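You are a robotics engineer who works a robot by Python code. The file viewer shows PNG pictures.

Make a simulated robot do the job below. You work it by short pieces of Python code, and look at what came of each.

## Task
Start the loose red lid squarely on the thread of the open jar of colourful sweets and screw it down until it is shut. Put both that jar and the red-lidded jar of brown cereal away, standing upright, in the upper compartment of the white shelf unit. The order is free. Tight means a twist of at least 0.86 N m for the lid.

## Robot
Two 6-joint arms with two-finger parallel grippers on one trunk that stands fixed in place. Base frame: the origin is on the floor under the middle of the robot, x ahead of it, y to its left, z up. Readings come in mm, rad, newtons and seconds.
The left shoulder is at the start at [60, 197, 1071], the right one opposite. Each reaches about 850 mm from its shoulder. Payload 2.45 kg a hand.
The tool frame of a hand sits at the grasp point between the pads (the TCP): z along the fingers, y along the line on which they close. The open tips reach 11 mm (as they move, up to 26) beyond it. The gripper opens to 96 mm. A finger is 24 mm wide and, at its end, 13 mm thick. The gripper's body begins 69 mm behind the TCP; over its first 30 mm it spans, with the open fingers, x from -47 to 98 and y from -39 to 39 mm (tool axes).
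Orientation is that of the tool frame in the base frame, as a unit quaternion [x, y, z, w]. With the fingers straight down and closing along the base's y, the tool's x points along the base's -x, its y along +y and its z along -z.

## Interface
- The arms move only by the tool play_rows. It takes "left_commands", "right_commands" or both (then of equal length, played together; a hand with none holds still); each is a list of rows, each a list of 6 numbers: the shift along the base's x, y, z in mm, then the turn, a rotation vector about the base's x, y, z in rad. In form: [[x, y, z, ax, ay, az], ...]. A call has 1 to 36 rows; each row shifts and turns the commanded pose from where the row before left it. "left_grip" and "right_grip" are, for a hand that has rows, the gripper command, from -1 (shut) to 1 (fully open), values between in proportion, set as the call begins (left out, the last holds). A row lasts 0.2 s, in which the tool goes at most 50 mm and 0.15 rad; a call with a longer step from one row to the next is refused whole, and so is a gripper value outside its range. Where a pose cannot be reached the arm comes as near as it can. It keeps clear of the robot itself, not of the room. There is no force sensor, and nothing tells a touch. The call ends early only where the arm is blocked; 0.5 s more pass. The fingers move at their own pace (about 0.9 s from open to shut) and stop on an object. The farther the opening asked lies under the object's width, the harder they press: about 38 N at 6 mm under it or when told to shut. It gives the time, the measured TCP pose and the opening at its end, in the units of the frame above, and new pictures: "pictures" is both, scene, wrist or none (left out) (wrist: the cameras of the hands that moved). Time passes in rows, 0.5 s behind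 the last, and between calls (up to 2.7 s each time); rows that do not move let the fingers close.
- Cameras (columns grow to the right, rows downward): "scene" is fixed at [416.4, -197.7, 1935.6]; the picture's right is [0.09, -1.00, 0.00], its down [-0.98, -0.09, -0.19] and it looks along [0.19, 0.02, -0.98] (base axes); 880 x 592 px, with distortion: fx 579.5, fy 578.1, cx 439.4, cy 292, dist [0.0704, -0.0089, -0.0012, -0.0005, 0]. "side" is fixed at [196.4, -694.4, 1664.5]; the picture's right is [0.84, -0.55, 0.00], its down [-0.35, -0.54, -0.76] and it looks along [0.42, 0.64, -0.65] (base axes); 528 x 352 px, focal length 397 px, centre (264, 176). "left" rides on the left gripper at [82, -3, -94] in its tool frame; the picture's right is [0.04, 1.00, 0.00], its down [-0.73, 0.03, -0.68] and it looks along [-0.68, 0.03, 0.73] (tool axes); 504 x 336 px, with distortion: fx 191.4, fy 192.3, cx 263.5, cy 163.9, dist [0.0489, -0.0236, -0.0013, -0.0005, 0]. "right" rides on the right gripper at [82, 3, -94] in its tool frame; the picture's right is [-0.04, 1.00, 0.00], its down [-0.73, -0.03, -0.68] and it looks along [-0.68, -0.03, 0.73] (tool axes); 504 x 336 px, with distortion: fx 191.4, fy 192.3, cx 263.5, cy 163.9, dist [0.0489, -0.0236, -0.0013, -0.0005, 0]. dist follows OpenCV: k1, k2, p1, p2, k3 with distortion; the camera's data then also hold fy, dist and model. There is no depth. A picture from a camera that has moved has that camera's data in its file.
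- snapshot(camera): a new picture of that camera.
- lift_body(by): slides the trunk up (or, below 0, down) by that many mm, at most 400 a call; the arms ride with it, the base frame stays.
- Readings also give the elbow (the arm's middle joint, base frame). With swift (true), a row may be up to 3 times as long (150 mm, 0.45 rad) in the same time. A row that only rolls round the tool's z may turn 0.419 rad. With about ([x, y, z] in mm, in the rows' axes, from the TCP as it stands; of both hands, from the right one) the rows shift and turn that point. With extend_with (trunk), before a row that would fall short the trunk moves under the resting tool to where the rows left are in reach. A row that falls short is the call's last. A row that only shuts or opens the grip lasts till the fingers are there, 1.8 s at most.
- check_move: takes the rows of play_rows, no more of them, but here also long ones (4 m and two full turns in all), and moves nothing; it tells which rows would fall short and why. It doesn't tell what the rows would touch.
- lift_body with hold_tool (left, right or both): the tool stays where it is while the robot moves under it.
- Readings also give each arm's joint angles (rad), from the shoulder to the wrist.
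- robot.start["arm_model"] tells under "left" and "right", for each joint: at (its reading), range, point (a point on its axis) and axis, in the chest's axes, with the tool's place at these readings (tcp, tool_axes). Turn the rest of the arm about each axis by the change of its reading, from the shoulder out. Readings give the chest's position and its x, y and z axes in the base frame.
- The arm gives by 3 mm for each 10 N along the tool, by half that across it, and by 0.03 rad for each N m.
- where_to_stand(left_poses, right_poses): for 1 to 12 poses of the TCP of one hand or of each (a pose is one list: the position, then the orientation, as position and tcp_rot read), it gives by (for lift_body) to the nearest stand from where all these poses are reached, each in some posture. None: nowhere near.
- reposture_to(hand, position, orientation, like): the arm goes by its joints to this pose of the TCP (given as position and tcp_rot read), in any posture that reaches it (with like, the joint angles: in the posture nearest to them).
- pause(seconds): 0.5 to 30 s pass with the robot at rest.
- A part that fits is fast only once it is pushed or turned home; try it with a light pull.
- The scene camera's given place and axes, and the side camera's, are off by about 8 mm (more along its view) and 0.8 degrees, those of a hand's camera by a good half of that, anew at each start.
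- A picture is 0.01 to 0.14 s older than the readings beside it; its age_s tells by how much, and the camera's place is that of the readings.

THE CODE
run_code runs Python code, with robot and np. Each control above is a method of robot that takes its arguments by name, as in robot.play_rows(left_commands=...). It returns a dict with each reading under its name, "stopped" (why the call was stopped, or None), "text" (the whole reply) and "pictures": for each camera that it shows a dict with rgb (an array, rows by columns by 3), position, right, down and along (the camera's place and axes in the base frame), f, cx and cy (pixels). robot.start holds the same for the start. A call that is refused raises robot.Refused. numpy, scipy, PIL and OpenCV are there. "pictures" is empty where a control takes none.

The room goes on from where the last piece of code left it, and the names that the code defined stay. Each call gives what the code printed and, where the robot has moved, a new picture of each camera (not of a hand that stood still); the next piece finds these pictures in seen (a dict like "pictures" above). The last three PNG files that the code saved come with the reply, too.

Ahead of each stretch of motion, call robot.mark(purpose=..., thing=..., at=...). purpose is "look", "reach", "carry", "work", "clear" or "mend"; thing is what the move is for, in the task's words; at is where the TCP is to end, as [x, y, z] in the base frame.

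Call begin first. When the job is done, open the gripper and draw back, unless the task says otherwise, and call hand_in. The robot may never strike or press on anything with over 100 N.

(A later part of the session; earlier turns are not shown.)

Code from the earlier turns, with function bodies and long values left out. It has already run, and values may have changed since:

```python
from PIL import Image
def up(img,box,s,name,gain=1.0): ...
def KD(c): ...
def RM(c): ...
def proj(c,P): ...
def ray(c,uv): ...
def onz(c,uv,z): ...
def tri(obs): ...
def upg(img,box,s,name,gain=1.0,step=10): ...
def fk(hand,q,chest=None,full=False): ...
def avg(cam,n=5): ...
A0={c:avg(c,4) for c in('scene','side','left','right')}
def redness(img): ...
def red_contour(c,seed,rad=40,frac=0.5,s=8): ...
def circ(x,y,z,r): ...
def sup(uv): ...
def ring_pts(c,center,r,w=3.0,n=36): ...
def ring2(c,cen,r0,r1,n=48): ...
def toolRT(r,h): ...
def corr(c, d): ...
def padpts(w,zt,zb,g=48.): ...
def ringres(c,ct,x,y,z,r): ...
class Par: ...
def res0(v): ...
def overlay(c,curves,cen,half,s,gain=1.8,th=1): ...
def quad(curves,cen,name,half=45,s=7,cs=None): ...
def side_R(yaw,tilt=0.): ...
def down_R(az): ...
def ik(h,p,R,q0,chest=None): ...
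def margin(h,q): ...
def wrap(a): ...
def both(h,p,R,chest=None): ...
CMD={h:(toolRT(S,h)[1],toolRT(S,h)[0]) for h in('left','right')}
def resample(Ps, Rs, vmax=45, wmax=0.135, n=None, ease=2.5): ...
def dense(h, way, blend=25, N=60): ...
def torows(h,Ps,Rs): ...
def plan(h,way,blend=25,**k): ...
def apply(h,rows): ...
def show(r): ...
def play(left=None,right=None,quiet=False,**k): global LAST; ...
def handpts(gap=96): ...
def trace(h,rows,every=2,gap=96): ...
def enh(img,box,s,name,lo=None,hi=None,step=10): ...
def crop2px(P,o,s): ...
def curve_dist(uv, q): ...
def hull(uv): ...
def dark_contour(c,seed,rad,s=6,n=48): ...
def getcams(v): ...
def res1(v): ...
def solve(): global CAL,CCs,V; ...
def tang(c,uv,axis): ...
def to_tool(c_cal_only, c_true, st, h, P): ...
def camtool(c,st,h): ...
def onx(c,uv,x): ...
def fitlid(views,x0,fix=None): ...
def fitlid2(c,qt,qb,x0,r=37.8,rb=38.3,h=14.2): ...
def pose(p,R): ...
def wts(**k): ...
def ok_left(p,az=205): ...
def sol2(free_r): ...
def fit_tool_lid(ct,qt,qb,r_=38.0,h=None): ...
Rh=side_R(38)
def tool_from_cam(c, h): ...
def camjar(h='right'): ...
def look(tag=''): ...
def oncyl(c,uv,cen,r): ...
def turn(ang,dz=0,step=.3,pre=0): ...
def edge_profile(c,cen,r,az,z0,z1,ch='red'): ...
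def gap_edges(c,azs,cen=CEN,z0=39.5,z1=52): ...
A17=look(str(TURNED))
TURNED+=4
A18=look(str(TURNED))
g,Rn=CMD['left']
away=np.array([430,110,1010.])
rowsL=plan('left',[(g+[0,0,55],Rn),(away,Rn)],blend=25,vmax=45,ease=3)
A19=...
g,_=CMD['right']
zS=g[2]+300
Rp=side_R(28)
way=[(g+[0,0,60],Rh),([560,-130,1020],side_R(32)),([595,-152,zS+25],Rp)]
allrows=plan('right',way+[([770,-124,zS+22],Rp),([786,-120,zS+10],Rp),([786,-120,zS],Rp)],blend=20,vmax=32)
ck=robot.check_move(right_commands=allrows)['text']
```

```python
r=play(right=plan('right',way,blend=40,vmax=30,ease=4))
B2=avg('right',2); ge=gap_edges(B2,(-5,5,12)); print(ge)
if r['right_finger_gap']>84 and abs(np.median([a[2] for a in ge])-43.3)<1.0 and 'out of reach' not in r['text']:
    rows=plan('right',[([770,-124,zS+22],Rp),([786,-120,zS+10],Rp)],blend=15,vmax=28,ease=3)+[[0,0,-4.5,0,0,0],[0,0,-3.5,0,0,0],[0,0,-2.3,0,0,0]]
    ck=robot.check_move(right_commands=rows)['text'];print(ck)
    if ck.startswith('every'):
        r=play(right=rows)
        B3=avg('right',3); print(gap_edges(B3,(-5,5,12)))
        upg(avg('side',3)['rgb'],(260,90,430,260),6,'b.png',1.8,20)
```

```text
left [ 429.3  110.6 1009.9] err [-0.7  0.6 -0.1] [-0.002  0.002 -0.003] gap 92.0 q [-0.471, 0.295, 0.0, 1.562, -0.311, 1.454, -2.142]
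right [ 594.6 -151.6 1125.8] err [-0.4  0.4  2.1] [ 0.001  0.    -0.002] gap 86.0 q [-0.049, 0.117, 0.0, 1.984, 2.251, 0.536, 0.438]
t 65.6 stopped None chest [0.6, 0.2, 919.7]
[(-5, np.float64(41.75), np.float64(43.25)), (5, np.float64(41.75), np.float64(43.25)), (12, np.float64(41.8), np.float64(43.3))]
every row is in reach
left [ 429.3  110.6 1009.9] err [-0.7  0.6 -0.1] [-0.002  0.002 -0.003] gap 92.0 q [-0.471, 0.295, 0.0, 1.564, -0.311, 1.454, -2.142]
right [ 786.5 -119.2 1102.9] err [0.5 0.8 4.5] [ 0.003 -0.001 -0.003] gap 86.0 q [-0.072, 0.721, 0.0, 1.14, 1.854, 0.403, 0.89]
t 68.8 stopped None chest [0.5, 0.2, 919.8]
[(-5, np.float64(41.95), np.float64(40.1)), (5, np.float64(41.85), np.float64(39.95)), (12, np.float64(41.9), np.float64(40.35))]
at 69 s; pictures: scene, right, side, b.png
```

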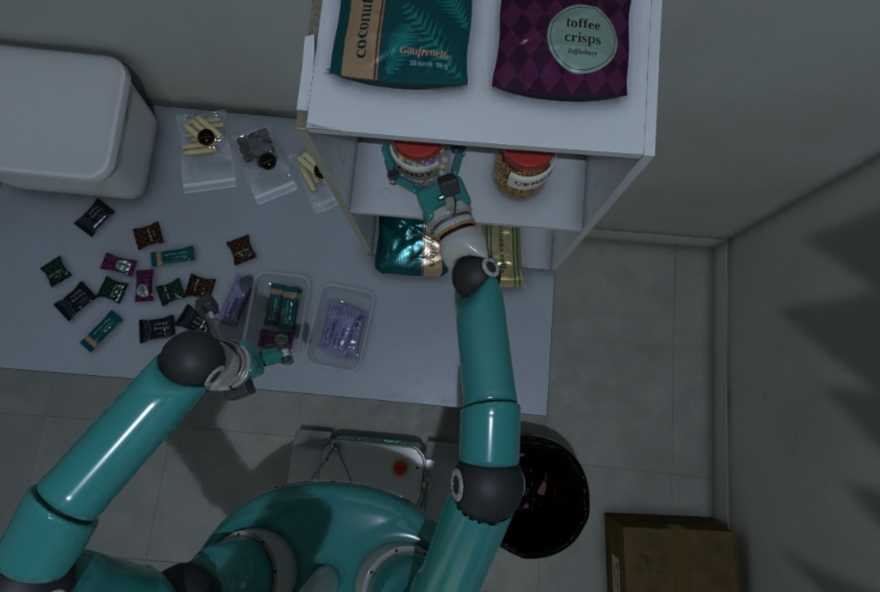

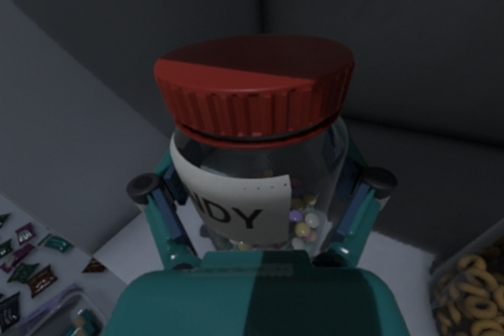

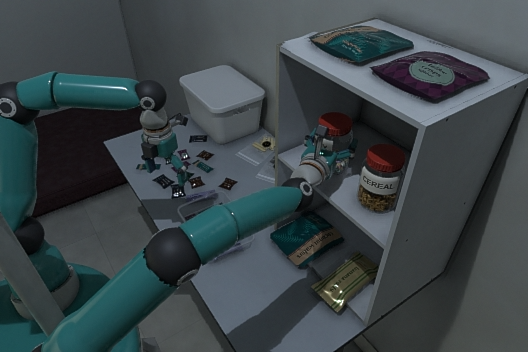

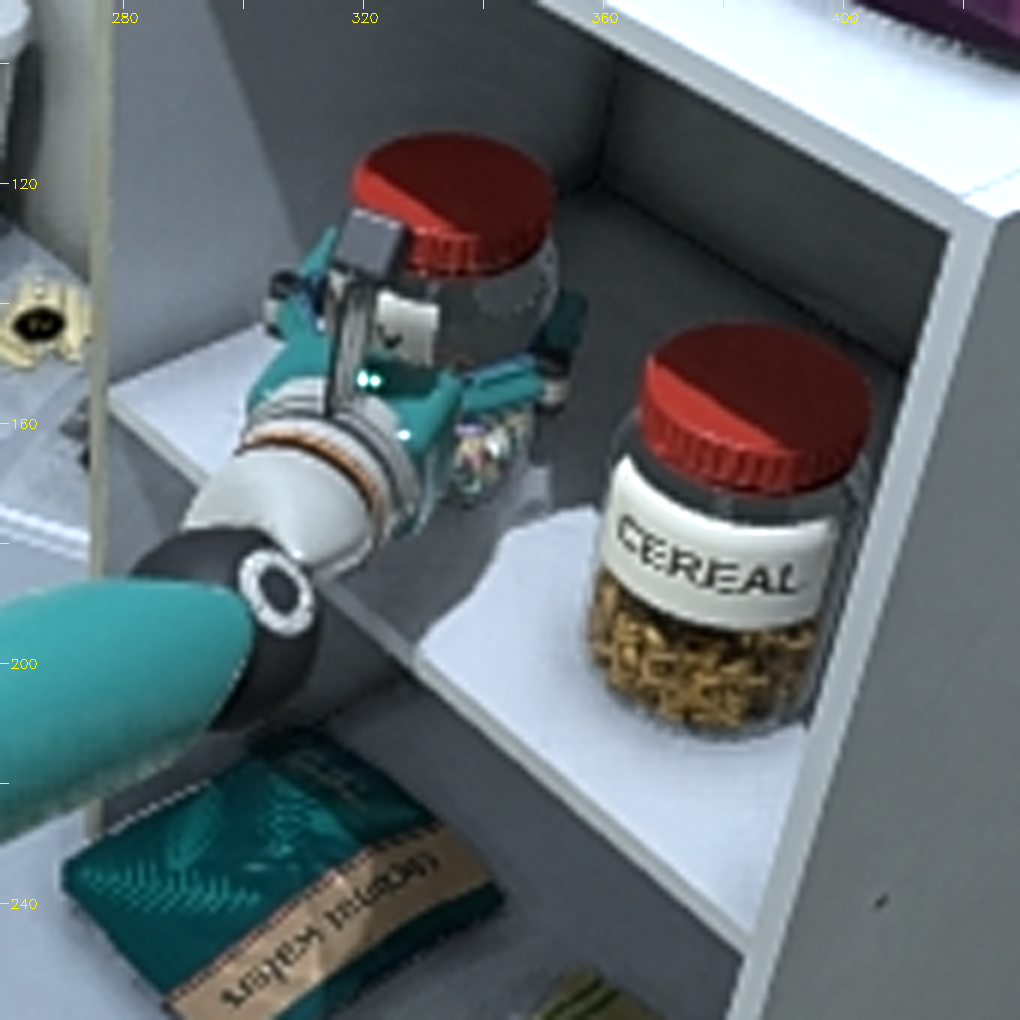

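```python
out=CMD['right'][0]-Rp[:,2]*190+[0,0,5]
rows=plan('right',[(out,Rp)],vmax=35,ease=3)
ck=robot.check_move(right_commands=rows)['text'];print(ck)
robot.mark(purpose='clear',thing='jar of colourful sweets',at=out.round().tolist())
r=play(right=[[0.]*6],right_grip=1)
if r['right_finger_gap']>94 and ck.startswith('every'):
    r=play(right=rows)
AF={c:avg(c,4) for c in('scene','side','right')}
upg(AF['right']['rgb'],(100,0,504,230),3,'a.png',2.4,20)
upg(AF['side']['rgb'],(260,90,430,260),6,'b.png',1.8,20)
Image.fromarray(np.clip(np.vstack([A0['scene']['rgb'][0:420,0:680],AF['scene']['rgb'][0:420,0:680]])*1.6,0,255).astype(np.uint8)).resize((1020,1260),Image.BICUBIC).save('c.png')
```

```text
every row is in reach
left [ 429.2  110.6 1009.8] err [-0.8  0.6 -0.2] [-0.002  0.002 -0.003] gap 91.2 q [-0.471, 0.295, 0.0, 1.564, -0.311, 1.454, -2.142]
right [ 786.2 -119.  1099.9] err [0.2 1.  1.5] [ 0.003  0.001 -0.   ] gap 96.2 q [-0.072, 0.721, 0.0, 1.143, 1.857, 0.403, 0.885]
t 69.4 stopped None chest [0.5, 0.2, 919.7]
left [ 429.1  110.5 1010. ] err [-0.9  0.5  0. ] [-0.002  0.002 -0.003] gap 92.1 q [-0.471, 0.295, 0.0, 1.562, -0.311, 1.454, -2.142]
right [ 618.8 -209.8 1106.3] err [ 0.6 -0.6  2.9] [0.001 0.    0.001] gap 96.2 q [0.124, 0.19, 0.0, 1.885, 2.012, 0.649, 0.62]
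t 71.6 stopped None chest [0.4, 0.2, 919.7]
at 72 s; pictures: scene, right, side, a.png, b.png, c.png
```

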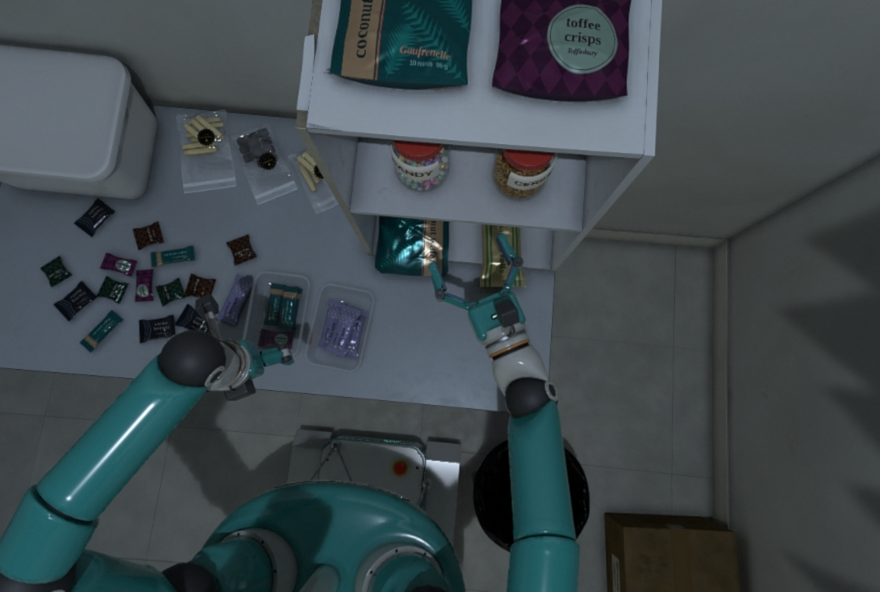

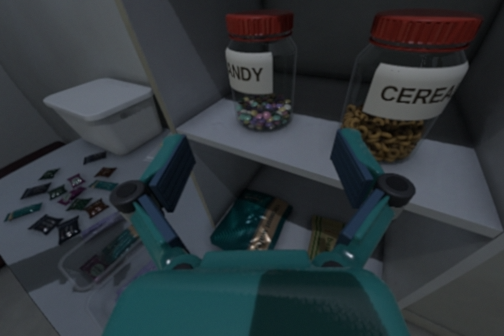

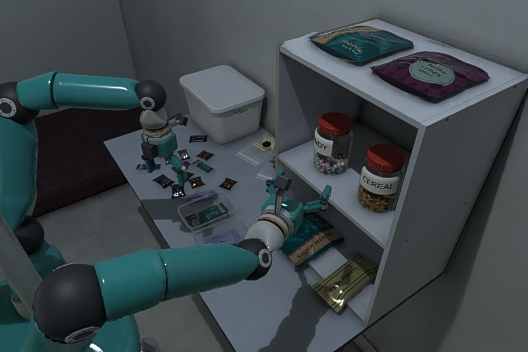

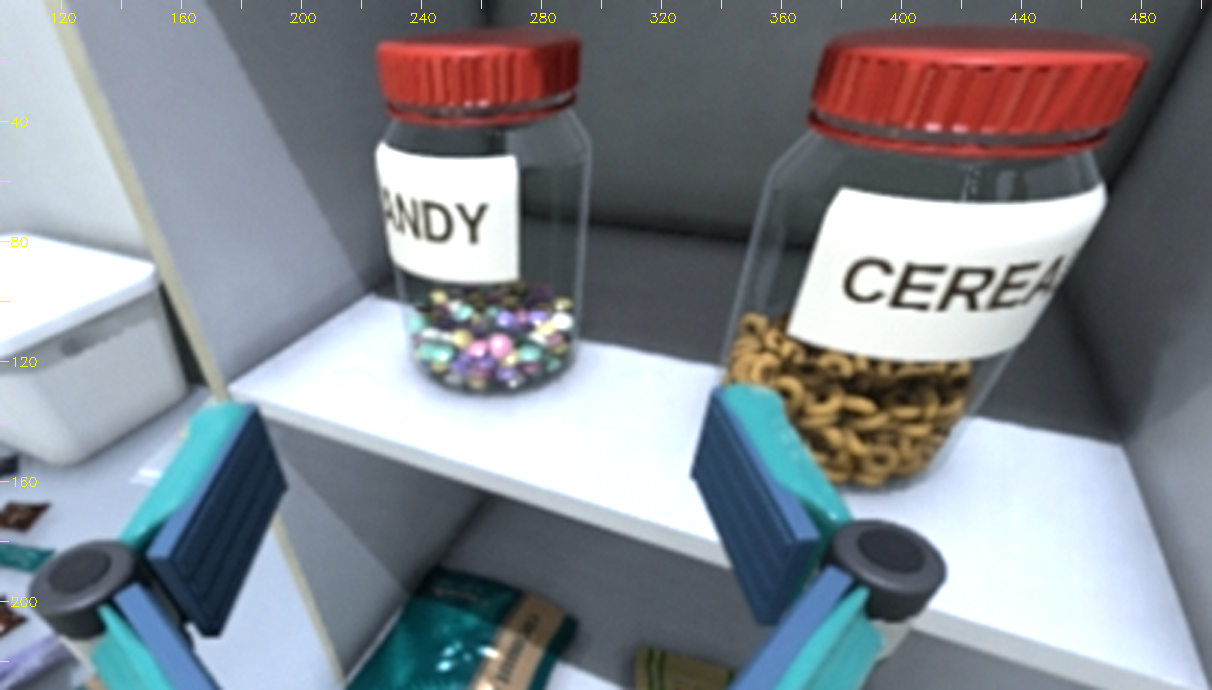

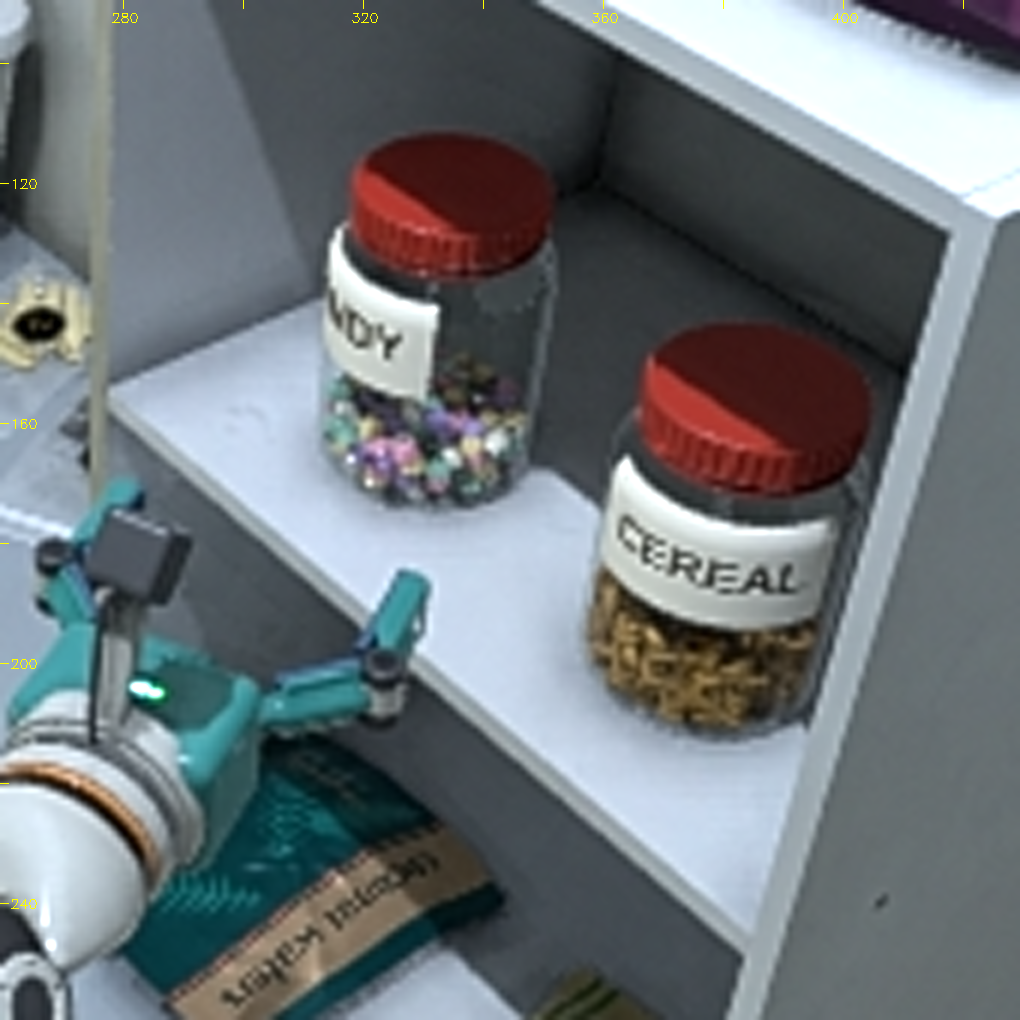

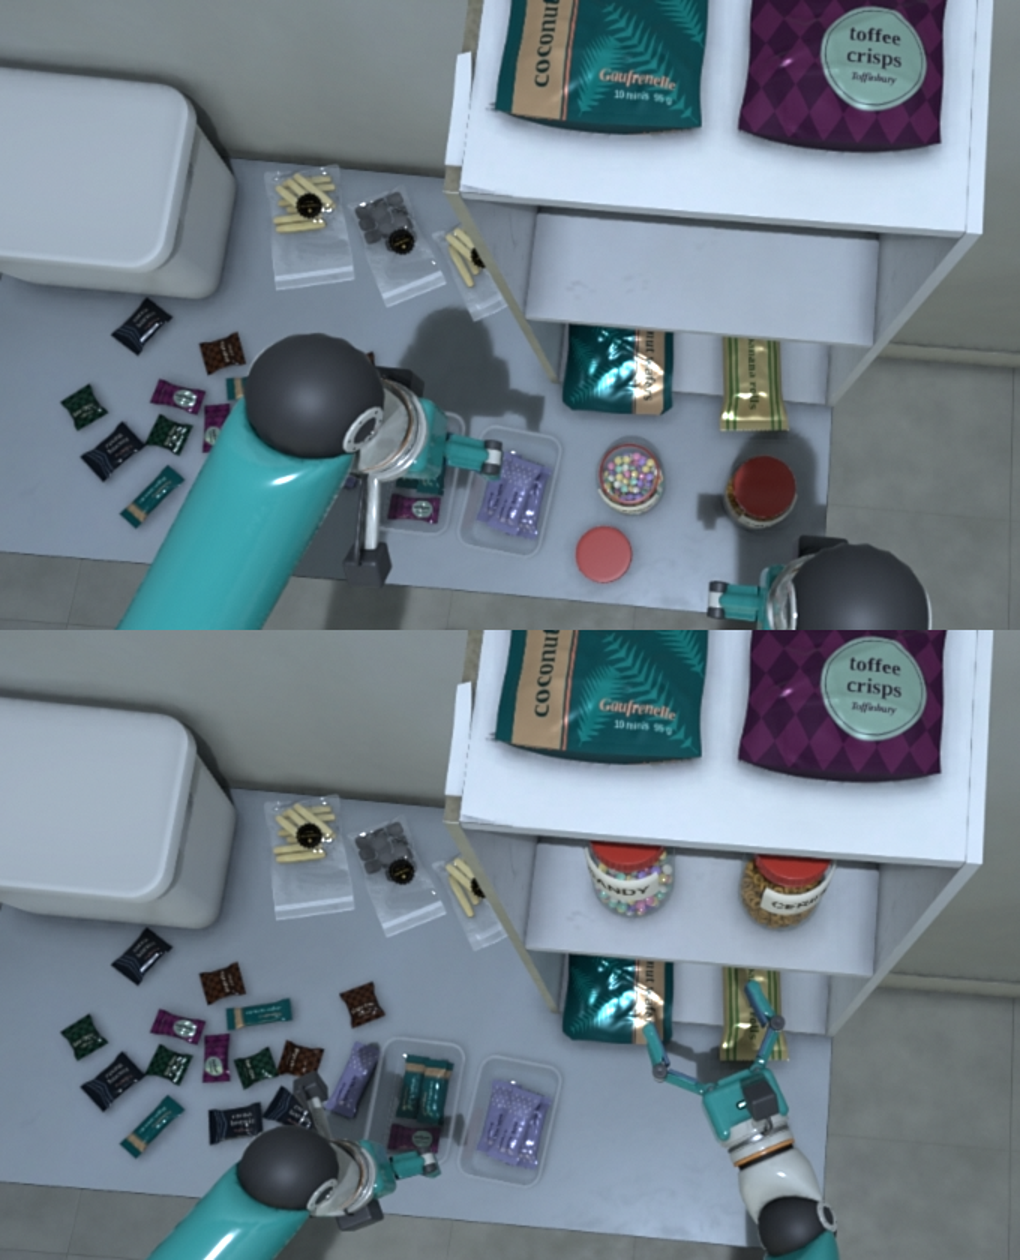

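Request:
hand_in()

```text
Handed in.
```

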